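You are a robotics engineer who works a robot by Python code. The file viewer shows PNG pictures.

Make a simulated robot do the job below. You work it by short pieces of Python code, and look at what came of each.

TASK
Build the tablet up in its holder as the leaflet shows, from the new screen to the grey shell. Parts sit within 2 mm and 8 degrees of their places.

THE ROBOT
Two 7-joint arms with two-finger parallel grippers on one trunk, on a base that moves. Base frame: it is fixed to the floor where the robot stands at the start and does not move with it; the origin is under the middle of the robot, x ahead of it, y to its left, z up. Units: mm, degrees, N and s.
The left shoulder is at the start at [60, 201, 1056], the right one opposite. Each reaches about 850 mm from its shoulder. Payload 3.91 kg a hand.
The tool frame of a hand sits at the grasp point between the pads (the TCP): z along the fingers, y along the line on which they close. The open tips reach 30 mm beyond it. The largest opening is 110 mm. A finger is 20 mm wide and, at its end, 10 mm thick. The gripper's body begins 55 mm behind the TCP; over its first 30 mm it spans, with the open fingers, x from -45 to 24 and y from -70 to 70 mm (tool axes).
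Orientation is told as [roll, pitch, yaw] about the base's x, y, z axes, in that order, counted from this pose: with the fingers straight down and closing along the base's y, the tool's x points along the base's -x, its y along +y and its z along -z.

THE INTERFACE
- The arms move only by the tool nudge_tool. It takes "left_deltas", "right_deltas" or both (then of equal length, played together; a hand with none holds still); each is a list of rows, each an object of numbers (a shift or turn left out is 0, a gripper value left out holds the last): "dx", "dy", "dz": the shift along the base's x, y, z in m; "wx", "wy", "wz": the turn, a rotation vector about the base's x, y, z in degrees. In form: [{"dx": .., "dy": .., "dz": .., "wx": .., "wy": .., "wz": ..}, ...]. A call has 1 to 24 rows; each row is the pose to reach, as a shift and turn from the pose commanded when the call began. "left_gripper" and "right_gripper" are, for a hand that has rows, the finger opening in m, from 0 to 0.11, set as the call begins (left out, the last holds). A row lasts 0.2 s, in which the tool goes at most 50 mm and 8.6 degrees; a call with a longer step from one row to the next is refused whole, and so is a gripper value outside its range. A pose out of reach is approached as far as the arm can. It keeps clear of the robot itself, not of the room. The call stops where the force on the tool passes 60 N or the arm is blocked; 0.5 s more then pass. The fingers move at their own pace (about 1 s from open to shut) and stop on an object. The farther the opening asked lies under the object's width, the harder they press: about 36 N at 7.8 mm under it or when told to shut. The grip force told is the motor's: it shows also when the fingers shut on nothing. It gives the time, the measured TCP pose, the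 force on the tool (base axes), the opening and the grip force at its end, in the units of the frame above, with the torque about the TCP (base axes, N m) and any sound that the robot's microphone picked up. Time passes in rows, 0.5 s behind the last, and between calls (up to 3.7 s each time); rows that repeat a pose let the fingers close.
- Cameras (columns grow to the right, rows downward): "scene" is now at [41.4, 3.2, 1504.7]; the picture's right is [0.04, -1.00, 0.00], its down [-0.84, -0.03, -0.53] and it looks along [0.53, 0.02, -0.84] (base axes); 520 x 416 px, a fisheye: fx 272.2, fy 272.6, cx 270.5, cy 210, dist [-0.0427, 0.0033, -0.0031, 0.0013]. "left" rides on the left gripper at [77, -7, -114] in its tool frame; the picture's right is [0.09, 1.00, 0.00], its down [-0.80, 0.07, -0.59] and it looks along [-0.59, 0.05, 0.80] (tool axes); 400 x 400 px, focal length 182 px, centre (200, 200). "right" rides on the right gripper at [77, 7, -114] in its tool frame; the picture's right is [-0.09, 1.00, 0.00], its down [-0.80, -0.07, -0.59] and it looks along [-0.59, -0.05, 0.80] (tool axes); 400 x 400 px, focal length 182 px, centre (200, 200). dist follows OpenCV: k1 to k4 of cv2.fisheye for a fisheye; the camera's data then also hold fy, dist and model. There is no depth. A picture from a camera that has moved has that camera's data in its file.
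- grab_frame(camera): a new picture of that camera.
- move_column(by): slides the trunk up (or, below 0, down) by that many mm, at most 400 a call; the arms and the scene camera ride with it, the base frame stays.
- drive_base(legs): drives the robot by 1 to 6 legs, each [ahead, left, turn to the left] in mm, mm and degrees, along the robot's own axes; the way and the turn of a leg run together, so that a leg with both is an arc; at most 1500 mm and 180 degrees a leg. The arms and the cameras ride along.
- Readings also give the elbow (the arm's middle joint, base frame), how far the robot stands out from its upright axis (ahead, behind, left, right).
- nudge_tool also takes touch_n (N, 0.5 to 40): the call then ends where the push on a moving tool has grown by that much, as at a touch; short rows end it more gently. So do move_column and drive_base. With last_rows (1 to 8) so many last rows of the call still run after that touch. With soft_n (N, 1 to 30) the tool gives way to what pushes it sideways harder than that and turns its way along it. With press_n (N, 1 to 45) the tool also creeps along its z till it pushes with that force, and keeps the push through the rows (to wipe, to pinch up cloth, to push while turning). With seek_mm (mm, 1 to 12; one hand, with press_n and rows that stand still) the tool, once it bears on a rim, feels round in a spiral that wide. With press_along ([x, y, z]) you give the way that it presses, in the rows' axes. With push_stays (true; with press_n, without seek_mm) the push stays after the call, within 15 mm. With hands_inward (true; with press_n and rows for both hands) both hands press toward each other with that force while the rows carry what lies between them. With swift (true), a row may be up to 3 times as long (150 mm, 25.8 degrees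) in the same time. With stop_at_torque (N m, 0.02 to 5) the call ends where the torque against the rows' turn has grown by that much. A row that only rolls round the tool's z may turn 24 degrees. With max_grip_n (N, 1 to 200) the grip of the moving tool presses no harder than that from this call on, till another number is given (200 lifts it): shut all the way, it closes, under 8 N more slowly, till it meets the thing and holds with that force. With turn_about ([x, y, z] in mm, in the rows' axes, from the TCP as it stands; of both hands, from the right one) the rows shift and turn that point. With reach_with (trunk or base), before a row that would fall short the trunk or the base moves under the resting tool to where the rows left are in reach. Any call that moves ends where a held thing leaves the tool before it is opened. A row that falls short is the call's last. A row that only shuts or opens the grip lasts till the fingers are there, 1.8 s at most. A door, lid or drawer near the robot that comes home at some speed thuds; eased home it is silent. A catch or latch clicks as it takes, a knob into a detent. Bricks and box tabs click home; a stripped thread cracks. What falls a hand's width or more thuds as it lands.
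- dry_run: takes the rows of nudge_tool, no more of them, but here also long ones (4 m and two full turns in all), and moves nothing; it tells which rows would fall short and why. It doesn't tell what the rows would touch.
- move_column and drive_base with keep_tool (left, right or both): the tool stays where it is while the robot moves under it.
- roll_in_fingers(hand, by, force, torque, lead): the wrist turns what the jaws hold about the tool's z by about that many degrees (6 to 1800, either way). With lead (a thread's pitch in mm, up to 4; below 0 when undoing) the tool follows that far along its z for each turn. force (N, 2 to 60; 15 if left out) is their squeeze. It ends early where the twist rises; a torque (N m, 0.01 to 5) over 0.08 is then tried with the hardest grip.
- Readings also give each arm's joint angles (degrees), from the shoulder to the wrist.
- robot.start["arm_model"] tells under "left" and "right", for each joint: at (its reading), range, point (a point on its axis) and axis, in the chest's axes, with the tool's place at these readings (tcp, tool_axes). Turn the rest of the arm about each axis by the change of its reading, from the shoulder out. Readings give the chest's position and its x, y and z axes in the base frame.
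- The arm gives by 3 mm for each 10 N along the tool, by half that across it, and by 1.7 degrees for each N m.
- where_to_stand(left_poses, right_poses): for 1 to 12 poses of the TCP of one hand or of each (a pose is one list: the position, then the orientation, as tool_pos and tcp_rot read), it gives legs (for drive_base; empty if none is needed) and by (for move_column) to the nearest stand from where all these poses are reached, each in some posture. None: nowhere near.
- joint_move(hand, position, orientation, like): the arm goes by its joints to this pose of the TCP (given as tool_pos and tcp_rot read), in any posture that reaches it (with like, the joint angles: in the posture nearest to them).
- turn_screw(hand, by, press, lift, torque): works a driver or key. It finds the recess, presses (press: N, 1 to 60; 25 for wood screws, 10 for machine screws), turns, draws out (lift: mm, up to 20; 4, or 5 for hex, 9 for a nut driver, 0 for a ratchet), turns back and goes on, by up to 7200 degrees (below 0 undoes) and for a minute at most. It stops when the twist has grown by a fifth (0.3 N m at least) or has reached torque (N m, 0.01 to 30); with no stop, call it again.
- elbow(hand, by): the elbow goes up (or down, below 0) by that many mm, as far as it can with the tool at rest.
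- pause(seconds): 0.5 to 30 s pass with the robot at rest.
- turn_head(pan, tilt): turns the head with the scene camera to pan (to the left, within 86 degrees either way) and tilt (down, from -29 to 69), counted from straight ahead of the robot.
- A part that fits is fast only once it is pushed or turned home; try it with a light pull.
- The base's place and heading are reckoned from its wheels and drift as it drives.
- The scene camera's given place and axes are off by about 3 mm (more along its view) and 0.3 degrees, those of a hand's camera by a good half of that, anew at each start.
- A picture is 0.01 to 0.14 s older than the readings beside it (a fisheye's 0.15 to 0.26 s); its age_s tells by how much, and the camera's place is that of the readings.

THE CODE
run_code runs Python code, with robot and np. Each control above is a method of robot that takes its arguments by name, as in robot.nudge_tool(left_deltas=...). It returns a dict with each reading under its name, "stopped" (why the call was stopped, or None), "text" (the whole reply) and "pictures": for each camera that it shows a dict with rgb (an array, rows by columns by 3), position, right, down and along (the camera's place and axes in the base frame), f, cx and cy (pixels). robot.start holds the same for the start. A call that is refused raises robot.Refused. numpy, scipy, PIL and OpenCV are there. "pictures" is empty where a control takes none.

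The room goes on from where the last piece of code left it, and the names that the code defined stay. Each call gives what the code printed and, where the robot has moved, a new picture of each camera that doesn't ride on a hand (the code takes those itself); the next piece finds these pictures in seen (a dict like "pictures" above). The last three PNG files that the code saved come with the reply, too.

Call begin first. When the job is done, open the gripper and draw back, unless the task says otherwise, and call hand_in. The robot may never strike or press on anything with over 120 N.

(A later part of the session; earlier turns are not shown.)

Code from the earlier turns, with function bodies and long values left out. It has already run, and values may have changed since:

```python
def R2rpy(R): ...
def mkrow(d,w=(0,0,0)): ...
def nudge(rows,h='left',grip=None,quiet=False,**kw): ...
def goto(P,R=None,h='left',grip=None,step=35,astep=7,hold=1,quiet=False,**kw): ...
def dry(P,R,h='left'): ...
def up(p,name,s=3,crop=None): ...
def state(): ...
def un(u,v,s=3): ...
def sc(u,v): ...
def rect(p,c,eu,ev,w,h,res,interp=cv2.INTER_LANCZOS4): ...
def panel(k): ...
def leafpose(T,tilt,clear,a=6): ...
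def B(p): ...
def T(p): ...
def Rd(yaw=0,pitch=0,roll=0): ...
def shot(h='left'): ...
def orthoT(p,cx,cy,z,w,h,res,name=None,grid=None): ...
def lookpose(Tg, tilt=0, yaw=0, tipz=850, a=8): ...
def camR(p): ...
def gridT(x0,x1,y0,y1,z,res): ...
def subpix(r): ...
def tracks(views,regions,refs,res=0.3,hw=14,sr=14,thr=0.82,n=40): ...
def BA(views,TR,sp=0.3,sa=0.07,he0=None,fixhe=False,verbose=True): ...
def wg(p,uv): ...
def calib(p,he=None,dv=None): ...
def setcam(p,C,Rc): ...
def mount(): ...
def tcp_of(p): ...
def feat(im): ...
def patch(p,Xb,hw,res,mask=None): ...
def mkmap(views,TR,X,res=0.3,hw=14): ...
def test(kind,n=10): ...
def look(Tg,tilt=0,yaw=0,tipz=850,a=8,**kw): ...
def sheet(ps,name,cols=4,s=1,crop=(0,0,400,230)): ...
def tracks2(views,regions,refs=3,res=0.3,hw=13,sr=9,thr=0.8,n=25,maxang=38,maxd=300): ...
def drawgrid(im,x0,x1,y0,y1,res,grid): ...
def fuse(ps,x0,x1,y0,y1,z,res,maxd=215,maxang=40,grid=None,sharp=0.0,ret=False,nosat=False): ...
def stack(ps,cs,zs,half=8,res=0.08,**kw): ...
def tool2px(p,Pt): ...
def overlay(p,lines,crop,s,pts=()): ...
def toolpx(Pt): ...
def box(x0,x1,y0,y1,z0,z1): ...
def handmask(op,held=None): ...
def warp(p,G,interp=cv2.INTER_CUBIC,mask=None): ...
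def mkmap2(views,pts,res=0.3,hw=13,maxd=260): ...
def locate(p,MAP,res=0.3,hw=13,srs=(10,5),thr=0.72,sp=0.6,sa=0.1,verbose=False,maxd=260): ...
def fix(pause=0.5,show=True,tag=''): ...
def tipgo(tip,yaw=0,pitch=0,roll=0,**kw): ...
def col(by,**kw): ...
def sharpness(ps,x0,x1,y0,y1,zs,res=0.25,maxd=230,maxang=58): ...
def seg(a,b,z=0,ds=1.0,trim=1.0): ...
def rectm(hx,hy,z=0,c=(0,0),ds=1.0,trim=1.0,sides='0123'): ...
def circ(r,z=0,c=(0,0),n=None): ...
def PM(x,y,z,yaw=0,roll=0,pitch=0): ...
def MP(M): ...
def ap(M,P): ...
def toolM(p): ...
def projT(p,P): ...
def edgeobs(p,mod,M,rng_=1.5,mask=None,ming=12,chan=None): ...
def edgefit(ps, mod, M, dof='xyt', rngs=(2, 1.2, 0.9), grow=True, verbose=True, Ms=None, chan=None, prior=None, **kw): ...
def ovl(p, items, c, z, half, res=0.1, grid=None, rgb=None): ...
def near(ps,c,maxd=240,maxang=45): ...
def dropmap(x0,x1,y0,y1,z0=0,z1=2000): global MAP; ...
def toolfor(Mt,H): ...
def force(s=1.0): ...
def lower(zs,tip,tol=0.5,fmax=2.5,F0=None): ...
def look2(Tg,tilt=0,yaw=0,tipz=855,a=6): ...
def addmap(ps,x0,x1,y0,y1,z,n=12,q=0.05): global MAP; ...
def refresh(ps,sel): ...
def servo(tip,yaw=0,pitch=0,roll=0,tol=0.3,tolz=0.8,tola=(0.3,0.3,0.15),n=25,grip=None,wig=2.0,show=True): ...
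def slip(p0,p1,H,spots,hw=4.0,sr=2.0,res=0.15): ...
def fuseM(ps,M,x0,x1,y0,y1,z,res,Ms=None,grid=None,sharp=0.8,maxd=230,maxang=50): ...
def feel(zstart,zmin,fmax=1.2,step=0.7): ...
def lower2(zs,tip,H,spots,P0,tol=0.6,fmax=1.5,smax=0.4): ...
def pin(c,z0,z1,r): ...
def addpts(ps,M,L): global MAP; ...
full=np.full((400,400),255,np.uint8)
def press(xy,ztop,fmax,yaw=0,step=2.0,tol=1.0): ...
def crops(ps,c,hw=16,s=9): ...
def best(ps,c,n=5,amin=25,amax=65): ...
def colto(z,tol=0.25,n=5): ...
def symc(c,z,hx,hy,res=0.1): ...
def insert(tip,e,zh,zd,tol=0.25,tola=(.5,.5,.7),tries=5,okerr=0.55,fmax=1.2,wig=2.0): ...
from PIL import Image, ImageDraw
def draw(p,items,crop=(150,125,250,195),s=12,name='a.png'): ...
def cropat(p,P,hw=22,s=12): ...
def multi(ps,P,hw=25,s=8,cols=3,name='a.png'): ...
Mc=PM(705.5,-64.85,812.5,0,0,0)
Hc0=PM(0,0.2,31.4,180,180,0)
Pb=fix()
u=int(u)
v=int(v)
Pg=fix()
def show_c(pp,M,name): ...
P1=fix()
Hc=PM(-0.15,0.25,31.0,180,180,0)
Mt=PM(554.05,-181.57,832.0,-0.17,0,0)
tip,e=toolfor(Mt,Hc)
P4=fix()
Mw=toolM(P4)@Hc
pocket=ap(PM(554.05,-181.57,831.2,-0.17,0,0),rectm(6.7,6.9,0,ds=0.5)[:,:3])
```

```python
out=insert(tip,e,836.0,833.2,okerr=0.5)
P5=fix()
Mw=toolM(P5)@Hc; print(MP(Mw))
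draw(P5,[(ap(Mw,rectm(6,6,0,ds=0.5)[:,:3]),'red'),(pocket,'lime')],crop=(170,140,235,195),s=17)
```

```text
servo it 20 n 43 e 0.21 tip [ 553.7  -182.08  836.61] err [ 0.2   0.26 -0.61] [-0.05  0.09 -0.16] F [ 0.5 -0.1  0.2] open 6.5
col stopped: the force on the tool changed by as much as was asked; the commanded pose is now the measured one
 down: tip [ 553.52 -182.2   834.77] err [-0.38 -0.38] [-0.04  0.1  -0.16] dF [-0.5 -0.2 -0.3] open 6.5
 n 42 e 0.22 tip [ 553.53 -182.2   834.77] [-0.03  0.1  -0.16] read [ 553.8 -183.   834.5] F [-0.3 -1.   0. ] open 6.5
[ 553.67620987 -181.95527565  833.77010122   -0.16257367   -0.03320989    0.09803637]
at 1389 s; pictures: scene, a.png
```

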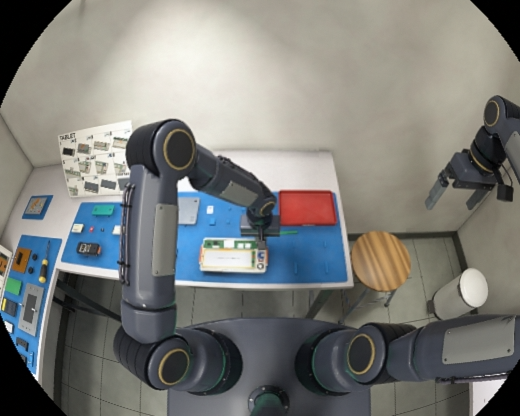

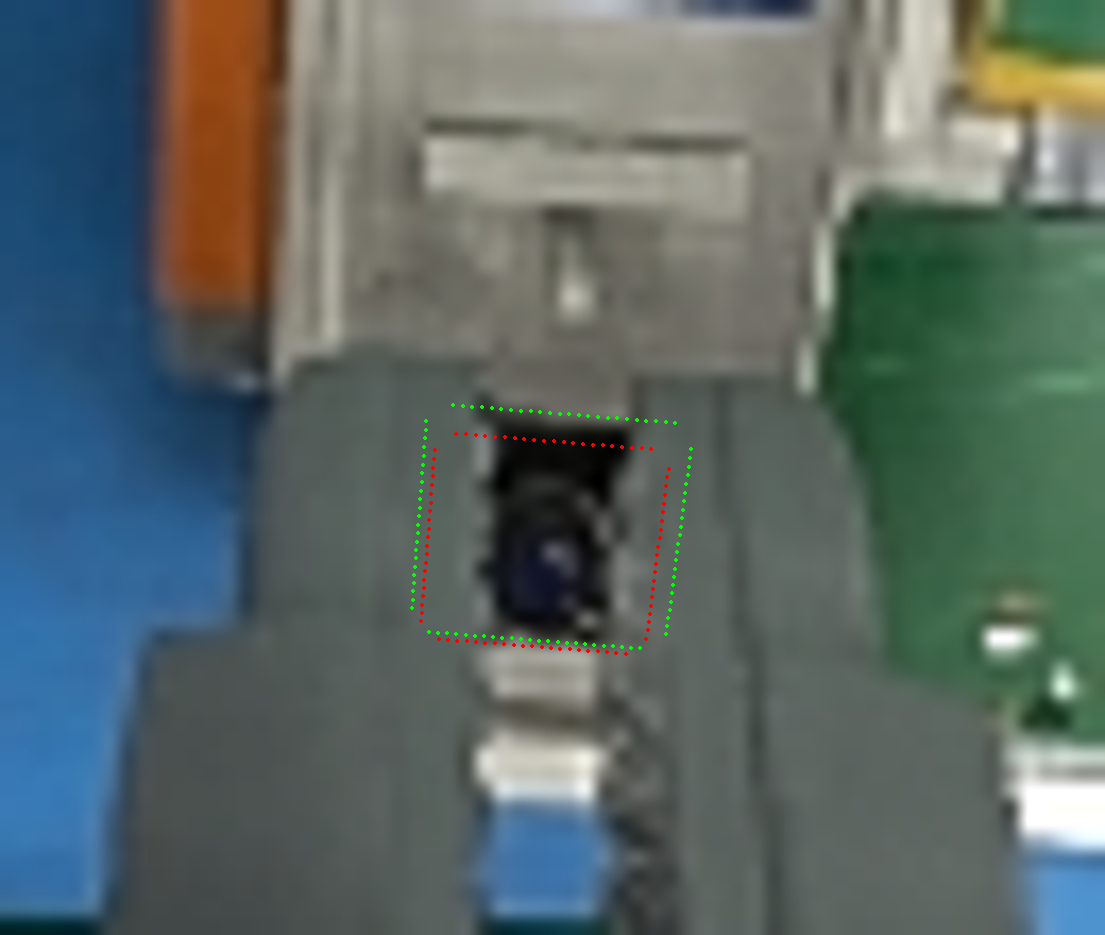

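```python
col(1.5)
P6=fix()
def strip(ps,crop,s,gain=2.0,name='a.png',gamma=0.6):
    ims=[np.array(Image.fromarray(p['rgb'].astype(np.uint8)).crop(crop).resize(((crop[2]-crop[0])*s,(crop[3]-crop[1])*s),Image.BICUBIC)) for p in ps]
    a=np.hstack(ims)/255.
    Image.fromarray((np.clip(a**gamma,0,1)*255).astype(np.uint8)).save(name)
strip([P1,P4,P5,P6],(192,158,212,184),17)
```

```text
n 42 e 0.18 tip [ 553.34 -182.87  836.17] [-0.06  0.09 -0.16] read [ 553.3 -181.   835.7] F [ 0.1 -0.   0.5] open 6.5
at 1390 s; pictures: scene, a.png
```

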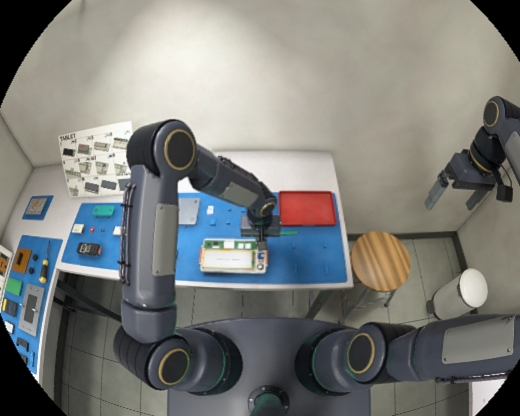

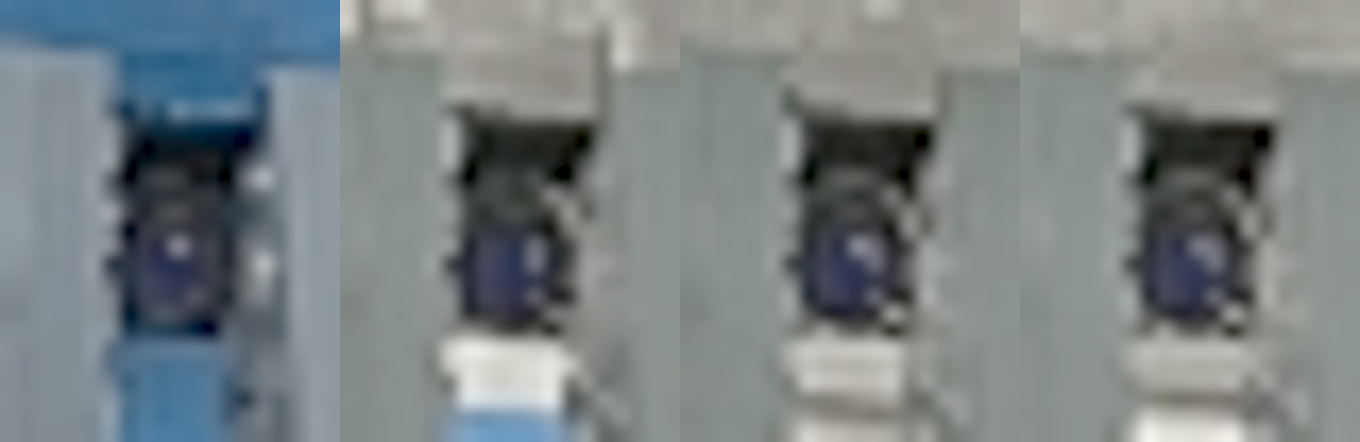

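```python
Mt=PM(553.98,-181.47,832.0,-0.17,0,0)
tip,e=toolfor(Mt,Hc); print(tip,e)
servo((tip[0],tip[1],835.9),-0.17,tol=0.2,tolz=0.6,tola=(0.5,0.5,0.7))
f0=force()
for k in range(5):
    p=fix(show=False)
    err=p['tip'][:2]-tip[:2]
    print(np.round(p['tip'],2),np.round(err,2),np.round(force()-f0,1))
    if p['tip'][2]<833.5: break
    if p['tip'][2]>834.6 and np.abs(err).max()>0.42: print('off'); break
    col(-1.0,touch_n=1.5)
P7=fix()
strip([P4,P5,P6,P7],(192,158,212,184),17)
```

```text
[ 553.8292589  -181.71955384  833.        ] [ 0.    0.   -0.17]
servo it 4 n 44 e 0.20 tip [ 553.67 -181.81  836.16] err [ 0.16  0.09 -0.26] [-0.01  0.23 -0.16] F [ 0.   0.5 -0.4] open 6.5
[ 553.73 -181.62  836.17] [-0.09  0.1 ] [-0.  -0.2 -0.5]
[ 553.51 -181.3   835.53] [-0.32  0.42] [ 0.3 -0.4 -0.2]
off
 n 42 e 0.19 tip [ 553.56 -181.31  835.59] [-0.03  0.1  -0.15] read [ 553.8 -180.9  836. ] F [-1.  -0.   0.1] open 6.5
at 1399 s; pictures: scene, a.png
```

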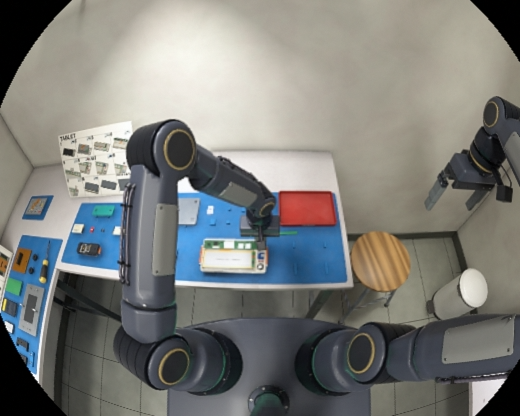

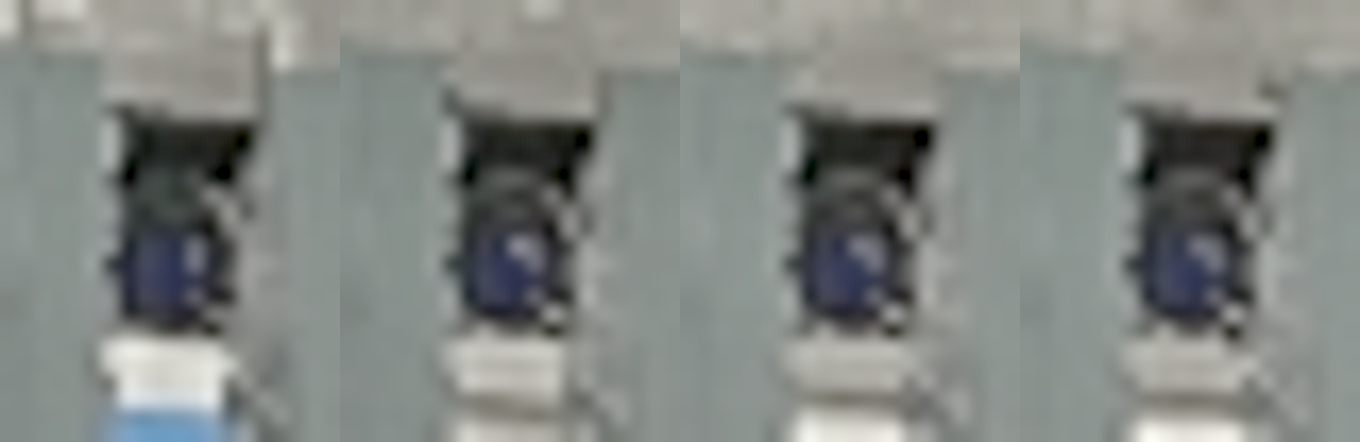

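```python
for trial in range(4):
    servo((tip[0]+0.2,tip[1],835.7),-0.17,tol=0.25,tolz=0.5,tola=(0.5,0.5,0.7))
    f0=force()
    p=fix(show=False)
    col(833.4-p['tip'][2],touch_n=1.5)
    p=fix(show=False)
    err=p['tip'][:2]-tip[:2]
    print(np.round(p['tip'],2),np.round(err,2),np.round(force()-f0,1))
    if p['tip'][2]<834.0: break
    col(1.2)
P7=fix()
strip([P4,P5,P6,P7],(192,158,212,184),17)
```

```text
servo it 3 n 43 e 0.19 tip [ 554.05 -181.75  835.93] err [-0.02  0.04 -0.23] [ 0.12  0.28 -0.12] F [-0.3  0.3  0. ] open 6.5
col stopped: the force on the tool changed by as much as was asked; the commanded pose is now the measured one
[ 553.55 -180.95  834.71] [-0.28  0.77] [ 0.2  0.  -0.2]
servo gave up
servo it 24 n 43 e 0.20 tip [ 554.15 -181.62  836.22] err [-0.12 -0.1  -0.52] [ 0.07 -0.17 -0.11] F [-0.6  0.1  1. ] open 6.2
col stopped: the force on the tool changed by as much as was asked; the commanded pose is now the measured one
[ 553.95 -181.18  834.46] [0.12 0.54] [0.4 0.1 0.2]
servo it 3 n 43 e 0.17 tip [ 554.25 -181.56  835.4 ] err [-0.22 -0.16  0.3 ] [ 0.14 -0.07 -0.12] F [-1.2 -0.5 -0.7] open 6.2
col stopped: the force on the tool changed by as much as was asked; the commanded pose is now the measured one
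[ 554.18 -181.36  834.05] [0.35 0.36] [-0.2 -0.2  0.7]
servo it 4 n 44 e 0.19 tip [ 553.81 -181.59  835.37] err [ 0.22 -0.13  0.33] [-0.33  0.   -0.12] F [0.2 0.1 0.1] open 6.4
col stopped: the force on the tool changed by as much as was asked; the commanded pose is now the measured one
[ 553.7  -181.12  834.47] [-0.13  0.6 ] [0.2 0.3 2.5]
 n 45 e 0.18 tip [ 553.54 -180.73  834.85] [-0.38 -0.03 -0.1 ] read [ 553.  -180.6  834.9] F [-0.1  0.2  0.7] open 6.6
at 1452 s; pictures: scene, a.png
```

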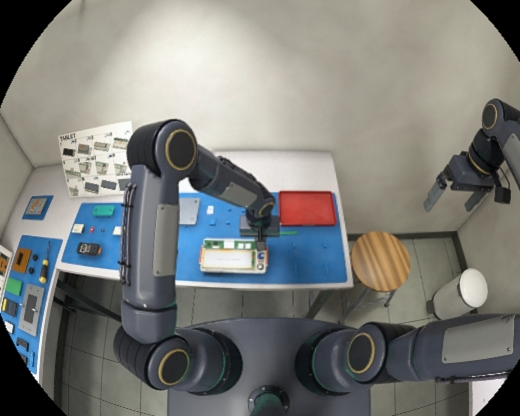

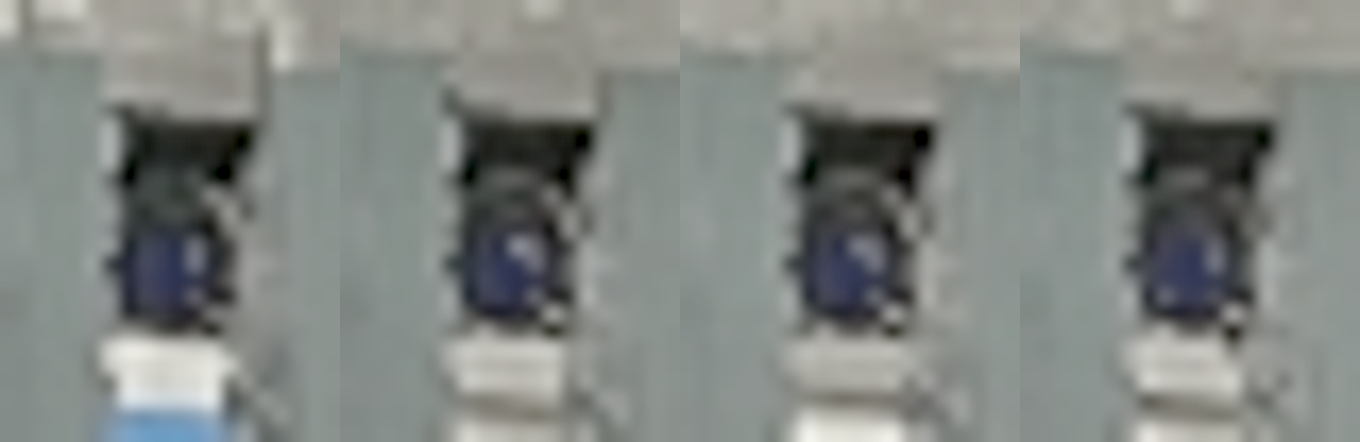

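```python
col(1.0)
for trial in range(4):
    servo((tip[0]+0.15,tip[1]-0.35,835.7),-0.17,tol=0.25,tolz=0.6,tola=(0.5,0.5,0.7))
    f0=force()
    p=fix(show=False)
    col(833.4-p['tip'][2],touch_n=2.2)
    p=fix(show=False)
    err=p['tip'][:2]-tip[:2]
    print(np.round(p['tip'],2),np.round(err,2),np.round(force()-f0,1),p['open'])
    if p['tip'][2]<834.0: break
    col(1.5)
P8=fix()
strip([P4,P5,P7,P8],(192,158,212,184),17)
```

```text
servo it 2 n 44 e 0.19 tip [ 554.18 -182.02  835.83] err [-0.2  -0.05 -0.13] [ 0.19  0.07 -0.11] F [-0.1  0.7 -0.2] open 6.3
[ 554.56 -182.04  833.23] [ 0.74 -0.32] [ 0.5  2.1 -0.6] 6.3
 n 44 e 0.20 tip [ 554.53 -182.07  833.33] [ 0.31  0.02 -0.08] read [ 554.6 -181.2  832.5] F [0.  1.8 0.3] open 6.2
at 1459 s; pictures: scene, a.png
```

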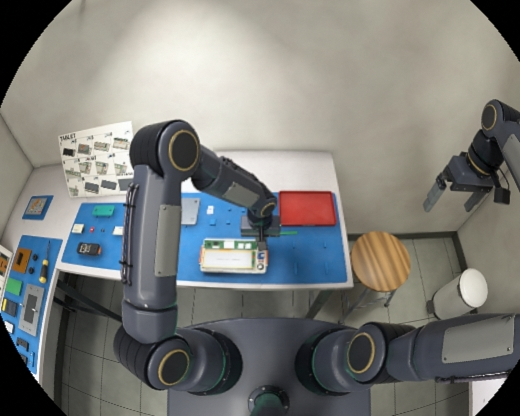

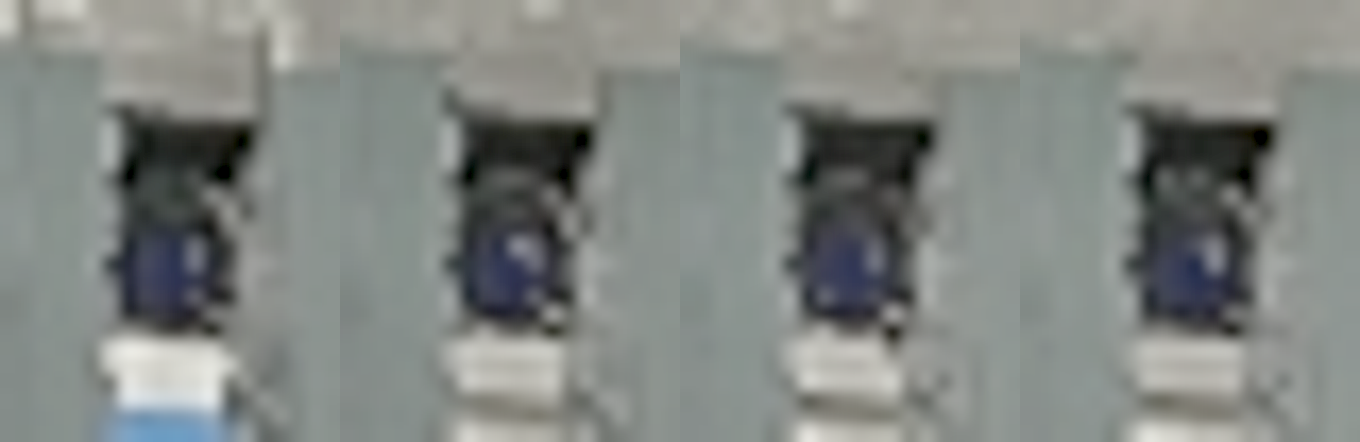

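```python
r=nudge([mkrow((0,0,0))]*6,grip=9.6)
print([l for l in r['text'].split('\n') if 'heard' in l or 'sound' in l])
HELD=None
P6=fix()
col(5)
tipgo((554,-181.7,850),-0.17,step=8,quiet=True)
r=nudge([mkrow((0,0,0))]*6,grip=60,quiet=True)
P7=fix()
Ms=PM(554.0,-181.55,831.0,-0.17,0,0)
draw(P7,[(ap(Ms,rectm(6,6,0,ds=0.5)[:,:3]),'red'),(ap(Ms,circ(3.3,3.6)[:,:3]),'lime')],crop=(175,135,230,185),s=20)
```

```text
t=1460 pos [583.4, -18.5, 864.0] rot [0.2, -0.1, 16.1] F [0.8, -0.1, 0.2] T [-0.01, -0.02, -0.04] open 8.5 grip 0.0 stop=None left joints allow a turn about the tool's z of: [240.0, -190.0]
[]
 n 42 e 0.16 tip [ 554.05 -182.44  833.82] [ 0.12  0.18 -0.21] read [ 554.4 -182.6  834. ] F [ 0.1 -0.3 -0.1] open 8.5
 n 48 e 0.16 tip [ 553.11 -182.26  851.76] [-0.18  0.33 -0.26] read [ 551.9 -181.8  851.7] F [-0.3 -0.3  0. ] open 59.8
at 1466 s; pictures: scene, a.png
```

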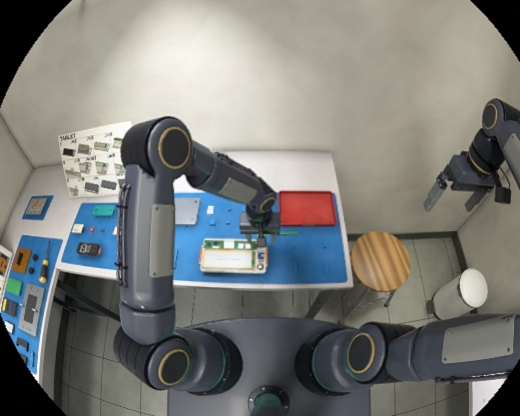

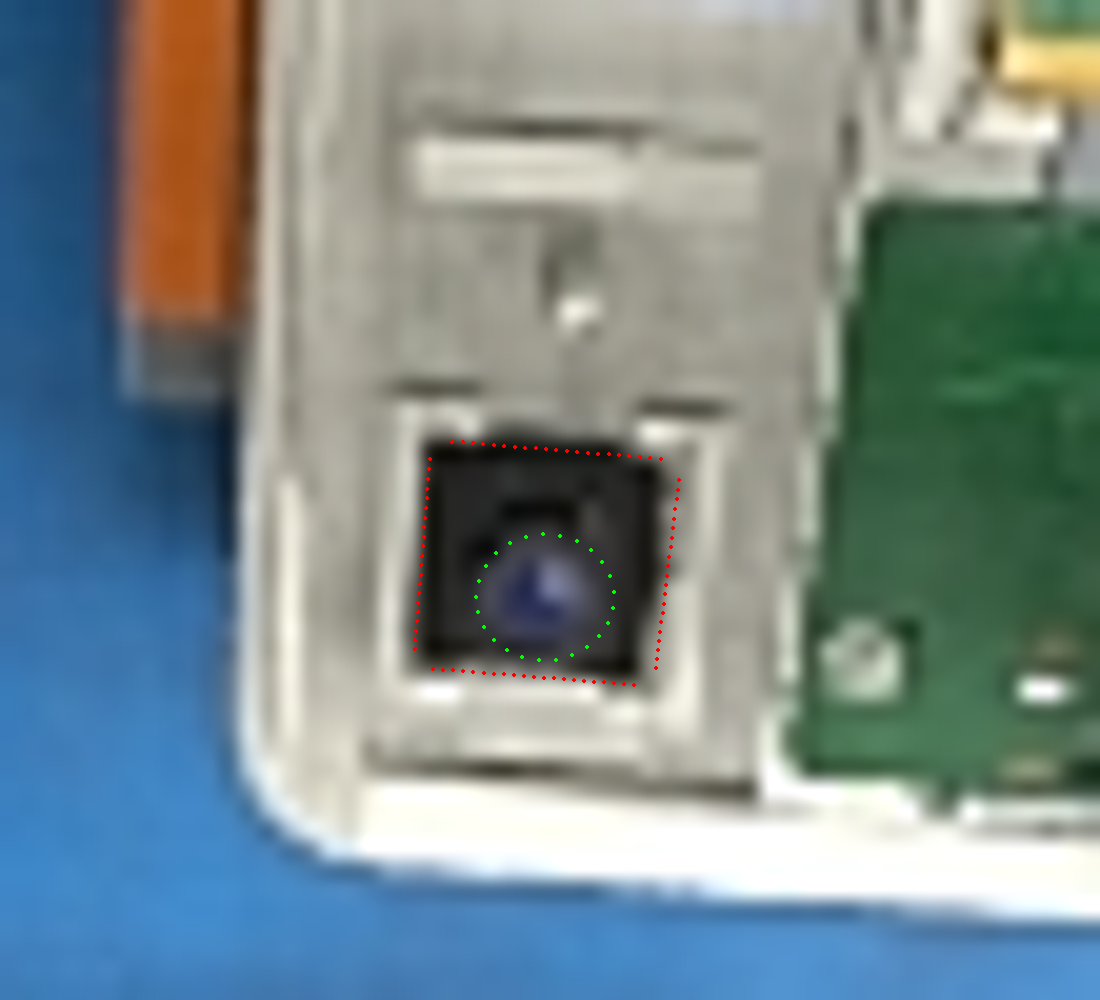

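```python
r=nudge([mkrow((0,0,0))]*8,grip=0,max_grip_n=14,quiet=True)
tipgo((554,-182,842),-0.17,step=6,quiet=True)
out=press((554,-182),835.2,4,yaw=0)
p=fix()
tipgo((554,-182,858),-0.17,step=8,quiet=True)
r=nudge([mkrow((0,0,0))]*6,grip=110,quiet=True)
C10=[]
for tg,tilt,yaw in [((550,-181,831),25,-90),((550,-181,831),10,-45),((550,-181,831),25,0),((550,-181,831),0,0)]:
    C10.append(look2(tg,tilt,yaw,853))
out=stack(C10,[(554,-181.6),(540,-181.5)],[830,831,832,833,834,835,836],half=10,res=0.1)
Image.fromarray(np.uint8(out)).save('a.png')
PK=[]
tipgo((680,-80,860),0,step=15,quiet=True)
for tg,tilt,yaw,tz in [((701.5,6,804),0,0,845),((701.5,6,804),25,0,836),((701.5,6,804),12,-45,836),((701.5,6,804),0,-90,836),((701.5,6,804),25,-90,836)]:
    PK.append(look2(tg,tilt,yaw,tz))
multi(PK,(701.5,6,804),34,6,name='b.png')
```

```text
servo it 2 n 47 e 0.22 tip [ 553.97 -181.75  839.16] err [ 0.03 -0.25  0.04] [-0.15 -0.24  0.24] F [ 0.1  0.9 -0.1] open 0.0
   [ 553.73 -181.53  835.04] [-0.6  0.   1.7]
   [ 553.81 -181.53  834.84] [-1.6  0.6  9.2]
 n 47 e 0.21 tip [ 553.84 -181.86  839.35] [-0.16 -0.28  0.24] read [ 553.1 -181.2  838.5] F [ 0.1 -0.8  0.4] open 0.0
 n 35 e 0.27 tip [ 556.01 -236.63  855.05] [ -0.09 -25.   -89.98] read [ 557.6 -236.6  855.3] F [-0.  -0.4 -0.1] open 110.0
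 n 33 e 0.15 tip [ 593.15 -218.61  856.53] [  0.19  -9.68 -45.19] read [ 594.  -216.9  857.7] F [-0.1  0.3 -0.7] open 110.0
 n 32 e 0.17 tip [ 606.16 -174.17  855.27] [ -0.16 -24.77   0.3 ] read [ 606.8 -174.4  853.5] F [ 1.1  0.5 -0.1] open 110.0
 n 40 e 0.16 tip [ 609.47 -173.29  854.25] [ 0.03 -0.25  0.05] read [ 608.7 -173.4  853.6] F [-0.2 -0.3 -0.1] open 110.0
 n 9 e 0.11 tip [759.45  12.77 842.58] [-0.    0.37 -0.03] read [759.7  12.6 841.7] F [-0.1  0.1 -0.2] open 110.0
 n 9 e 0.24 tip [751.89  16.07 842.91] [  0.25 -25.09   0.05] read [752.1  16.8 843.7] F [-0.5 -0.5 -0.8] open 110.0
 n 15 e 0.15 tip [743.49 -29.93 839.51] [ -0.08 -11.86 -44.8 ] read [744.8 -29.1 839.6] F [-0.2 -1.6 -0.1] open 110.0
 n 12 e 0.23 tip [707.38 -53.63 834.09] [ -0.28   0.22 -90.05] read [708.4 -52.8 834.4] F [ 0.2 -0.5  0.1] open 110.0
 n 9 e 0.35 tip [706.57 -43.91 840.7 ] [  0.16 -24.89 -90.35] read [708.3 -43.3 840. ] F [0.3 0.1 0. ] open 110.0
at 1511 s; pictures: scene, a.png, b.png
```

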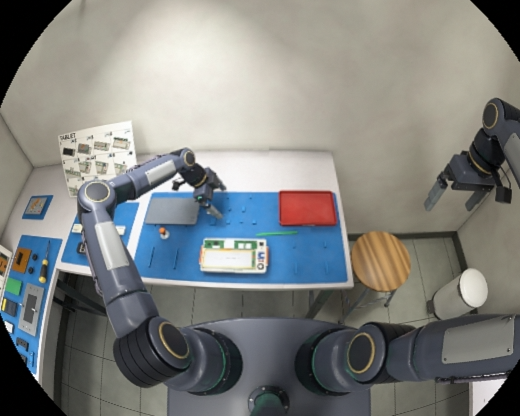

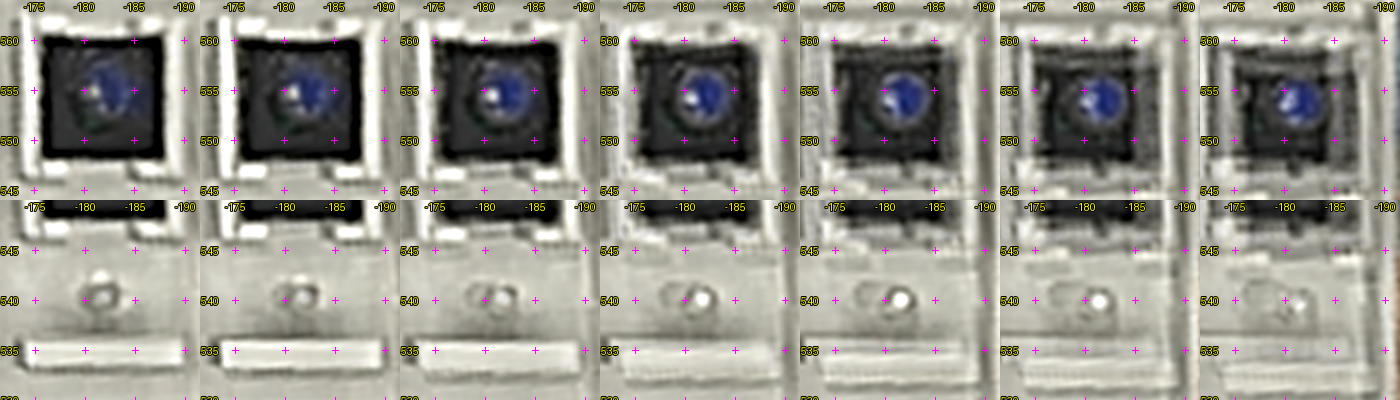

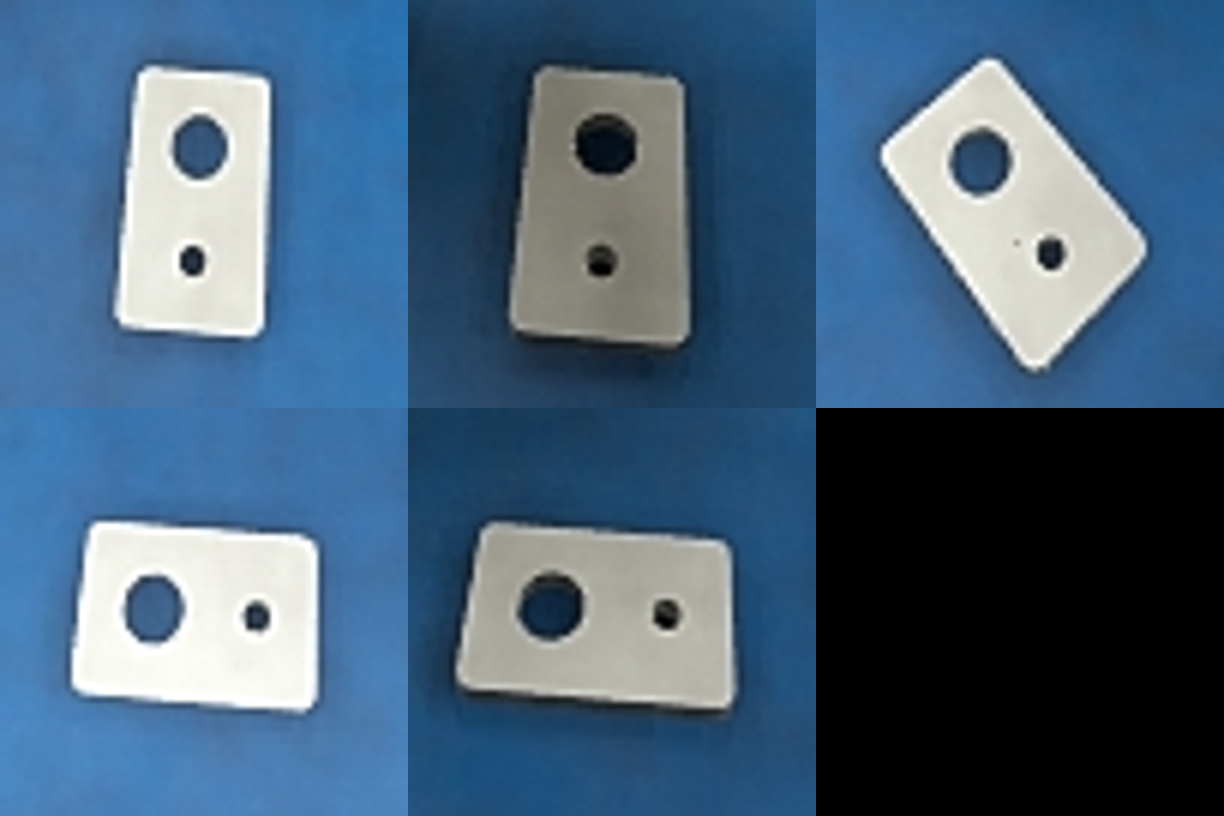

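```python
Mk=PM(701.5,6,804.5,1,0,0)
tops=[PK[0],PK[2],PK[3]]
Mb=edgefit(PK,circ(4.0,0,n=40),PM(707.7,6.2,804.5,0,0,0),dof='xyz',grow=True,chan=[-1,0,0],mask=full)
Ms_=edgefit(PK,circ(1.8,0,n=24),PM(693.7,6,804.5,0,0,0),dof='xyz',grow=True,chan=[-1,0,0],mask=full)
Mk=edgefit(tops,rectm(16.3,10.3,0,trim=2),Mk,dof='xyt',grow=True,chan=[1,0,0],mask=full)
out=stack(PK,[(707.7,6.2),(693.7,6),(716,14),(687,-2)],[802,802.7,803.4,804.1,804.8,805.5,806.2],half=7,res=0.07)
Image.fromarray(np.uint8(out)).save('a.png')
im=fuseM(tops,Mk,-20,20,-14,14,0,0.04,grid=2.5)
Image.fromarray(np.uint8(im)).save('b.png')
def bright(im,g=0.5): return Image.fromarray((np.clip((np.array(im)/255.)**g,0,1)*255).astype(np.uint8))
a=bright(cropat(PK[1],(701.5,6,804),32,10)); b=bright(cropat(PK[4],(701.5,6,804),32,10))
Image.fromarray(np.hstack([np.array(a),np.array(b)])).save('c.png')
```

```text
fit n 151 mad 0.21 {'g': 0.08} [709.56   6.41 804.66   0.     0.     0.  ]
  fit n 36 mad 0.08 {'g': 0.89} [694.11   6.4  805.08   0.     0.     0.  ]
  fit n 106 mad 0.07 {'g': 0.82} [702.18   6.44 804.5    0.98   0.     0.  ]
at 1511 s; pictures: a.png, b.png, c.png
```

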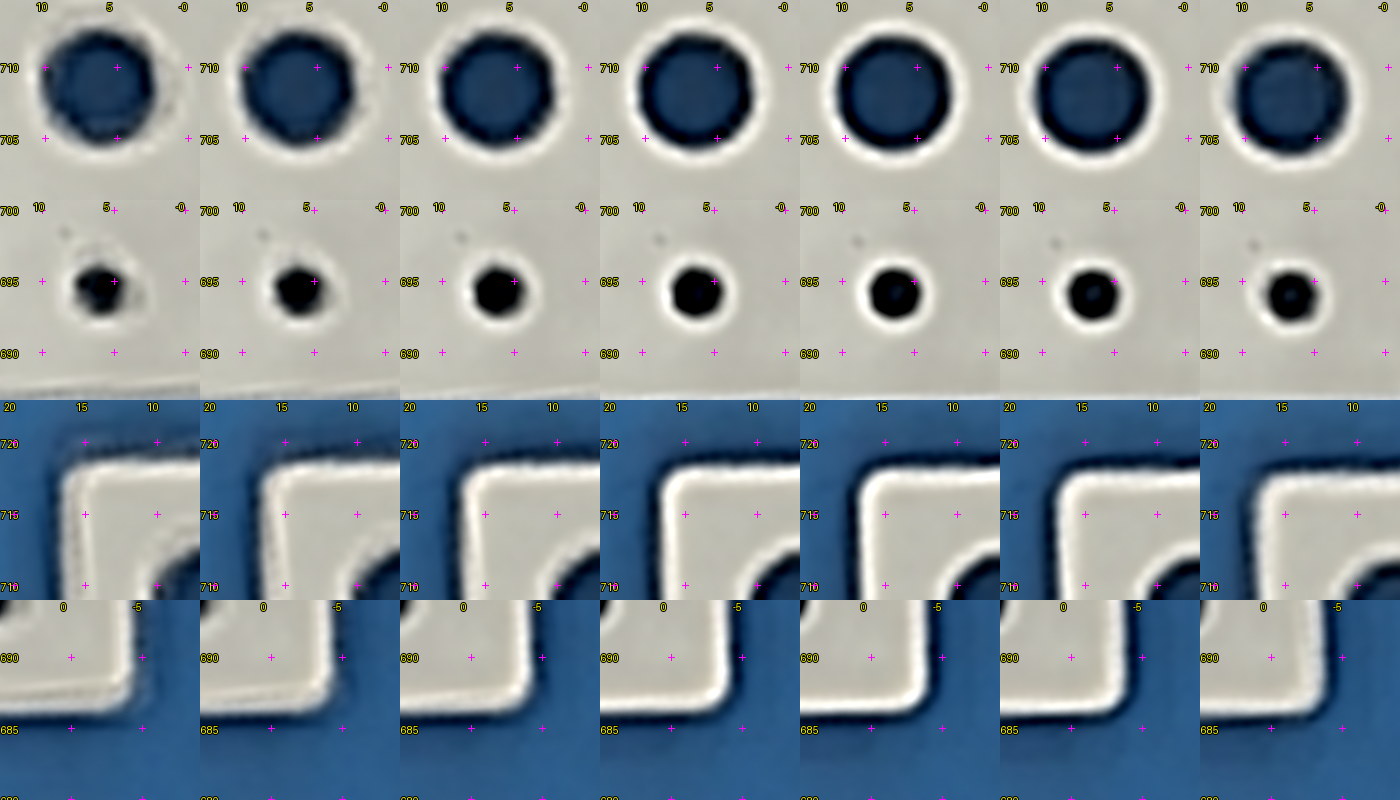

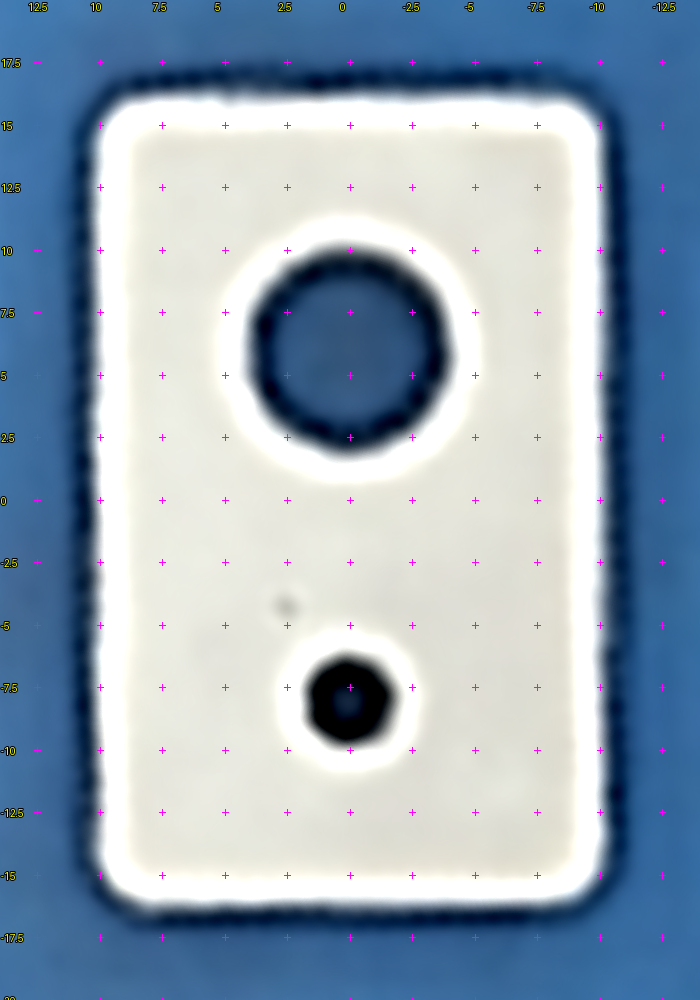

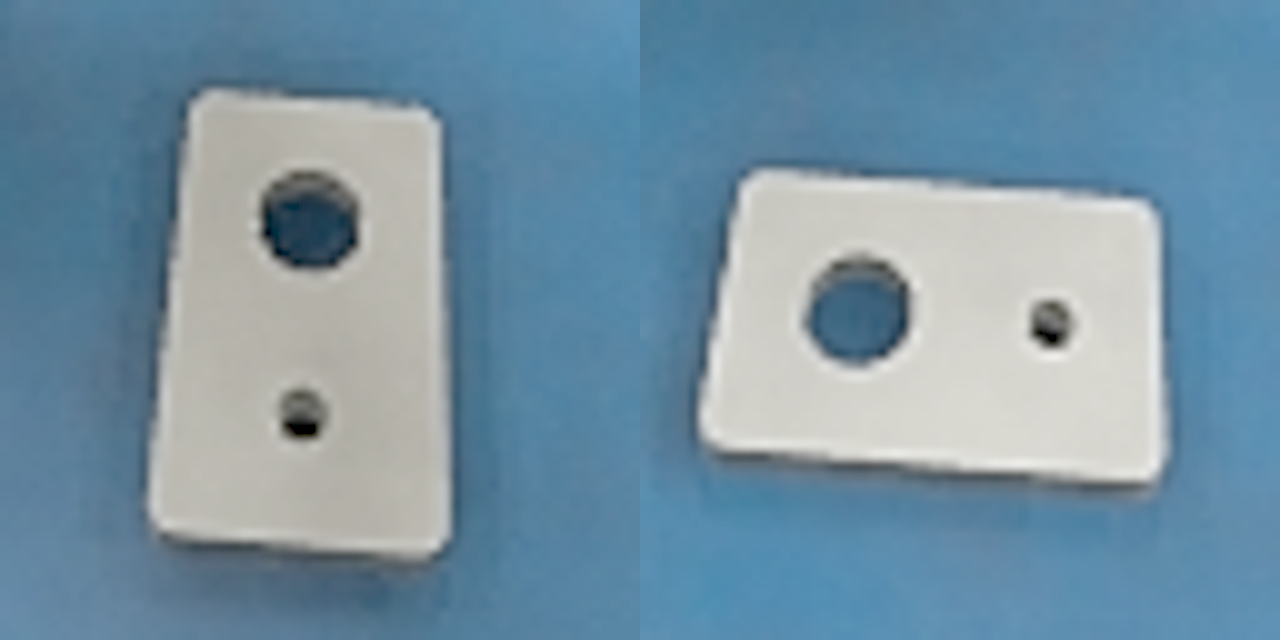

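```python
dropmap(545,563,-191,-172,826,837)
tipgo((706,-40,852),-90,step=10,astep=6,quiet=True)
tipgo((698.7,6.4,845),1,step=10,astep=6,quiet=True,grip=28)
tipgo((698.7,6.4,815),1,step=8,quiet=True)
Pc=fix()
brk=np.vstack([rectm(16,10,0,trim=2),circ(4.2,0,(6,0),n=36)*np.array([1,1,1,-1,-1]),circ(1.9,0,(-8,0),n=16)*np.array([1,1,1,-1,-1])])
Mk=PM(702.18,6.44,804.6,0.98,0,0)
def show_k(pp,M,name='a.png',hw=32,hh=26,s=16):
    u,v=projT(pp,M[:3,3][None])[0]; u=int(u);v=int(v)
    draw(pp,[(ap(M,brk[:,:3]),'red'),(ap(M,rectm(16,10,-2.7,trim=2)[:,:3]),'yellow')],crop=(u-hw,v-hh,u+hw,v+hh),s=s,name=name)
show_k(Pc,Mk)
```

```text
map 134 126
 n 14 e 0.15 tip [698.39   4.6  813.38] [-0.23 -0.57  0.93] read [699.8   4.  814. ] F [-0.   0.2  0.4] open 28.9
at 1520 s; pictures: scene, a.png
```

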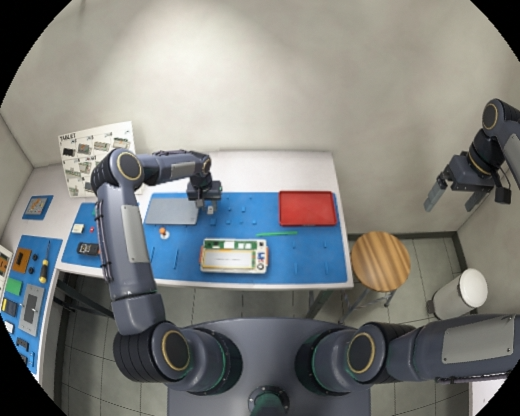

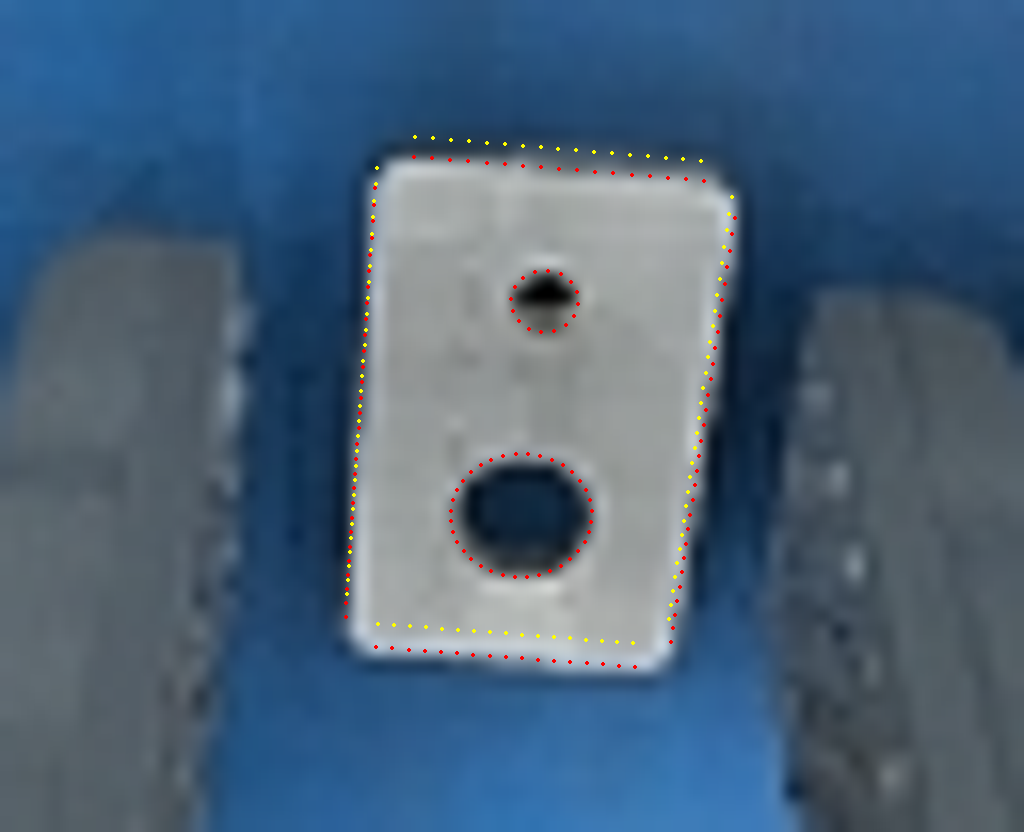

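```python
Hk0=PM(-3.5,0.2,28.0,180,180,0)
tip,e=toolfor(Mk,Hk0); print(tip,e)
out=insert(tip,e,806.5,802.7,okerr=0.8,tol=0.35,tola=(0.3,0.4,0.5))
Pb=fix()
print(force())
show_k(Pb,Mk)
```

```text
[698.68393264   6.18016738 802.6       ] [0.   0.   0.98]
servo it 10 n 12 e 0.16 tip [698.43   6.13 806.37] err [0.25 0.05 0.13] [0.01 0.24 1.17] F [ 0.5 -0.1  1. ] open 28.2
 down: tip [698.86   6.15 802.7 ] err [ 0.18 -0.03] [-0.06  0.15  1.14] dF [ 0.  -0.1  0. ] open 28.2
 n 13 e 0.14 tip [698.87   6.15 802.7 ] [-0.06  0.14  1.14] read [699.    6.1 803.1] F [ 0.1 -0.3  0.1] open 28.2
[ 0.11912869  0.29851023 -0.08      ]
at 1534 s; pictures: scene, a.png
```

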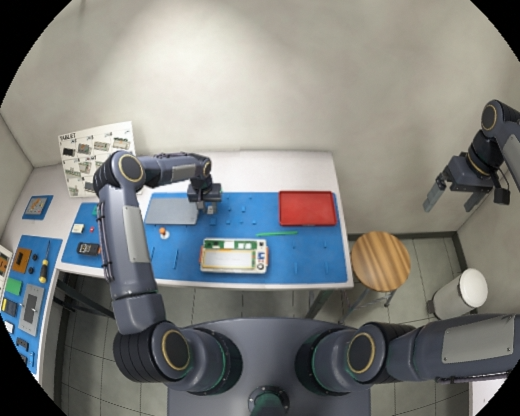

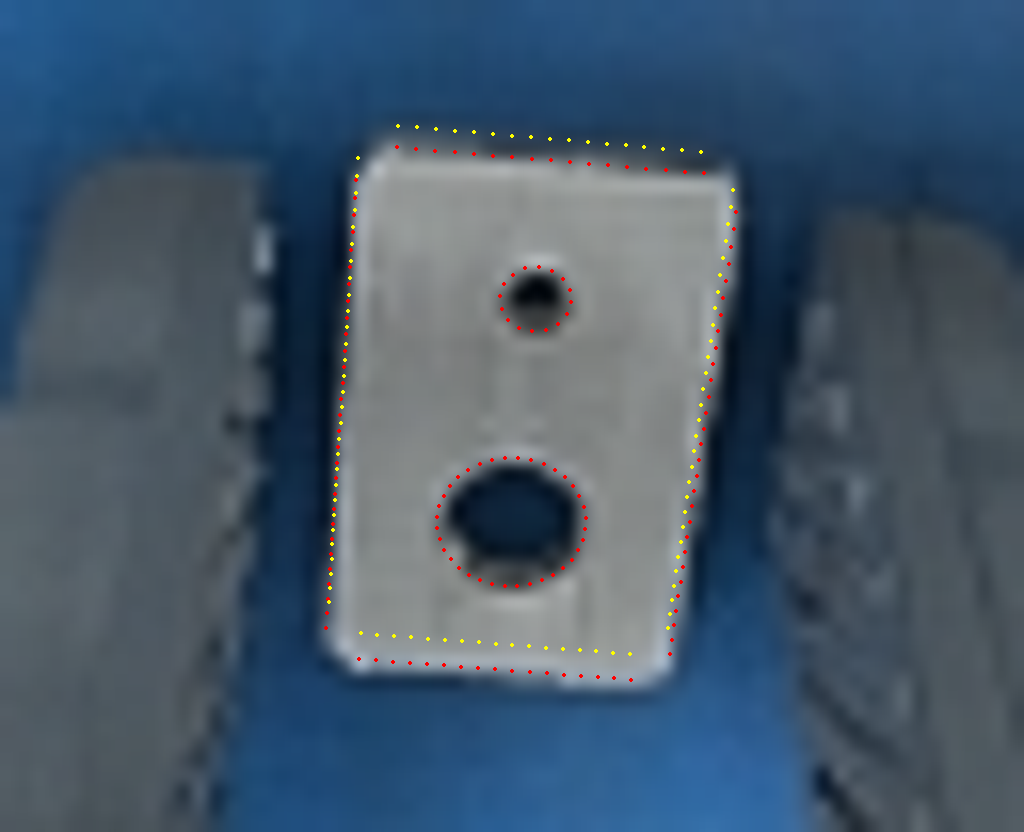

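```python
r=nudge([mkrow((0,0,0))]*14,grip=17.8,max_grip_n=9)
Pg=fix()
Hk=np.linalg.inv(toolM(Pg))@Mk; print(MP(Hk))
show_k(Pg,Mk,'a.png',s=13)
dropmap(683,721,-7,20,800,808)
HELD=ap(Hk,box(-17,17,-11,11,-3,0.5))
col(3)
P1=fix()
show_k(P1,toolM(P1)@Hk,'b.png',s=13)
```

```text
t=1538 pos [667.7, 202.8, 833.8] rot [0.3, -0.2, 17.2] F [0.2, -0.7, 0.4] T [0.0, 0.01, 0.03] open 19.4 grip 9.6 stop=None left joints allow a turn about the tool's z of: [200.0, -200.0]
 n 13 e 0.22 tip [698.34   6.39 802.2 ] [0.07 0.03 0.8 ] read [697.8   6.1 803.8] F [-0.2 -0.3 -0.3] open 19.4
[ -3.8366923    0.00229523  27.60160797 179.82106862 179.92666567   0.02562625]
map 126 121
 n 10 e 0.17 tip [698.23   5.94 804.87] [0.05 0.01 0.75] read [698.    6.5 805.5] F [ 0.1 -0.8  0. ] open 19.4
at 1539 s; pictures: scene, a.png, b.png
```

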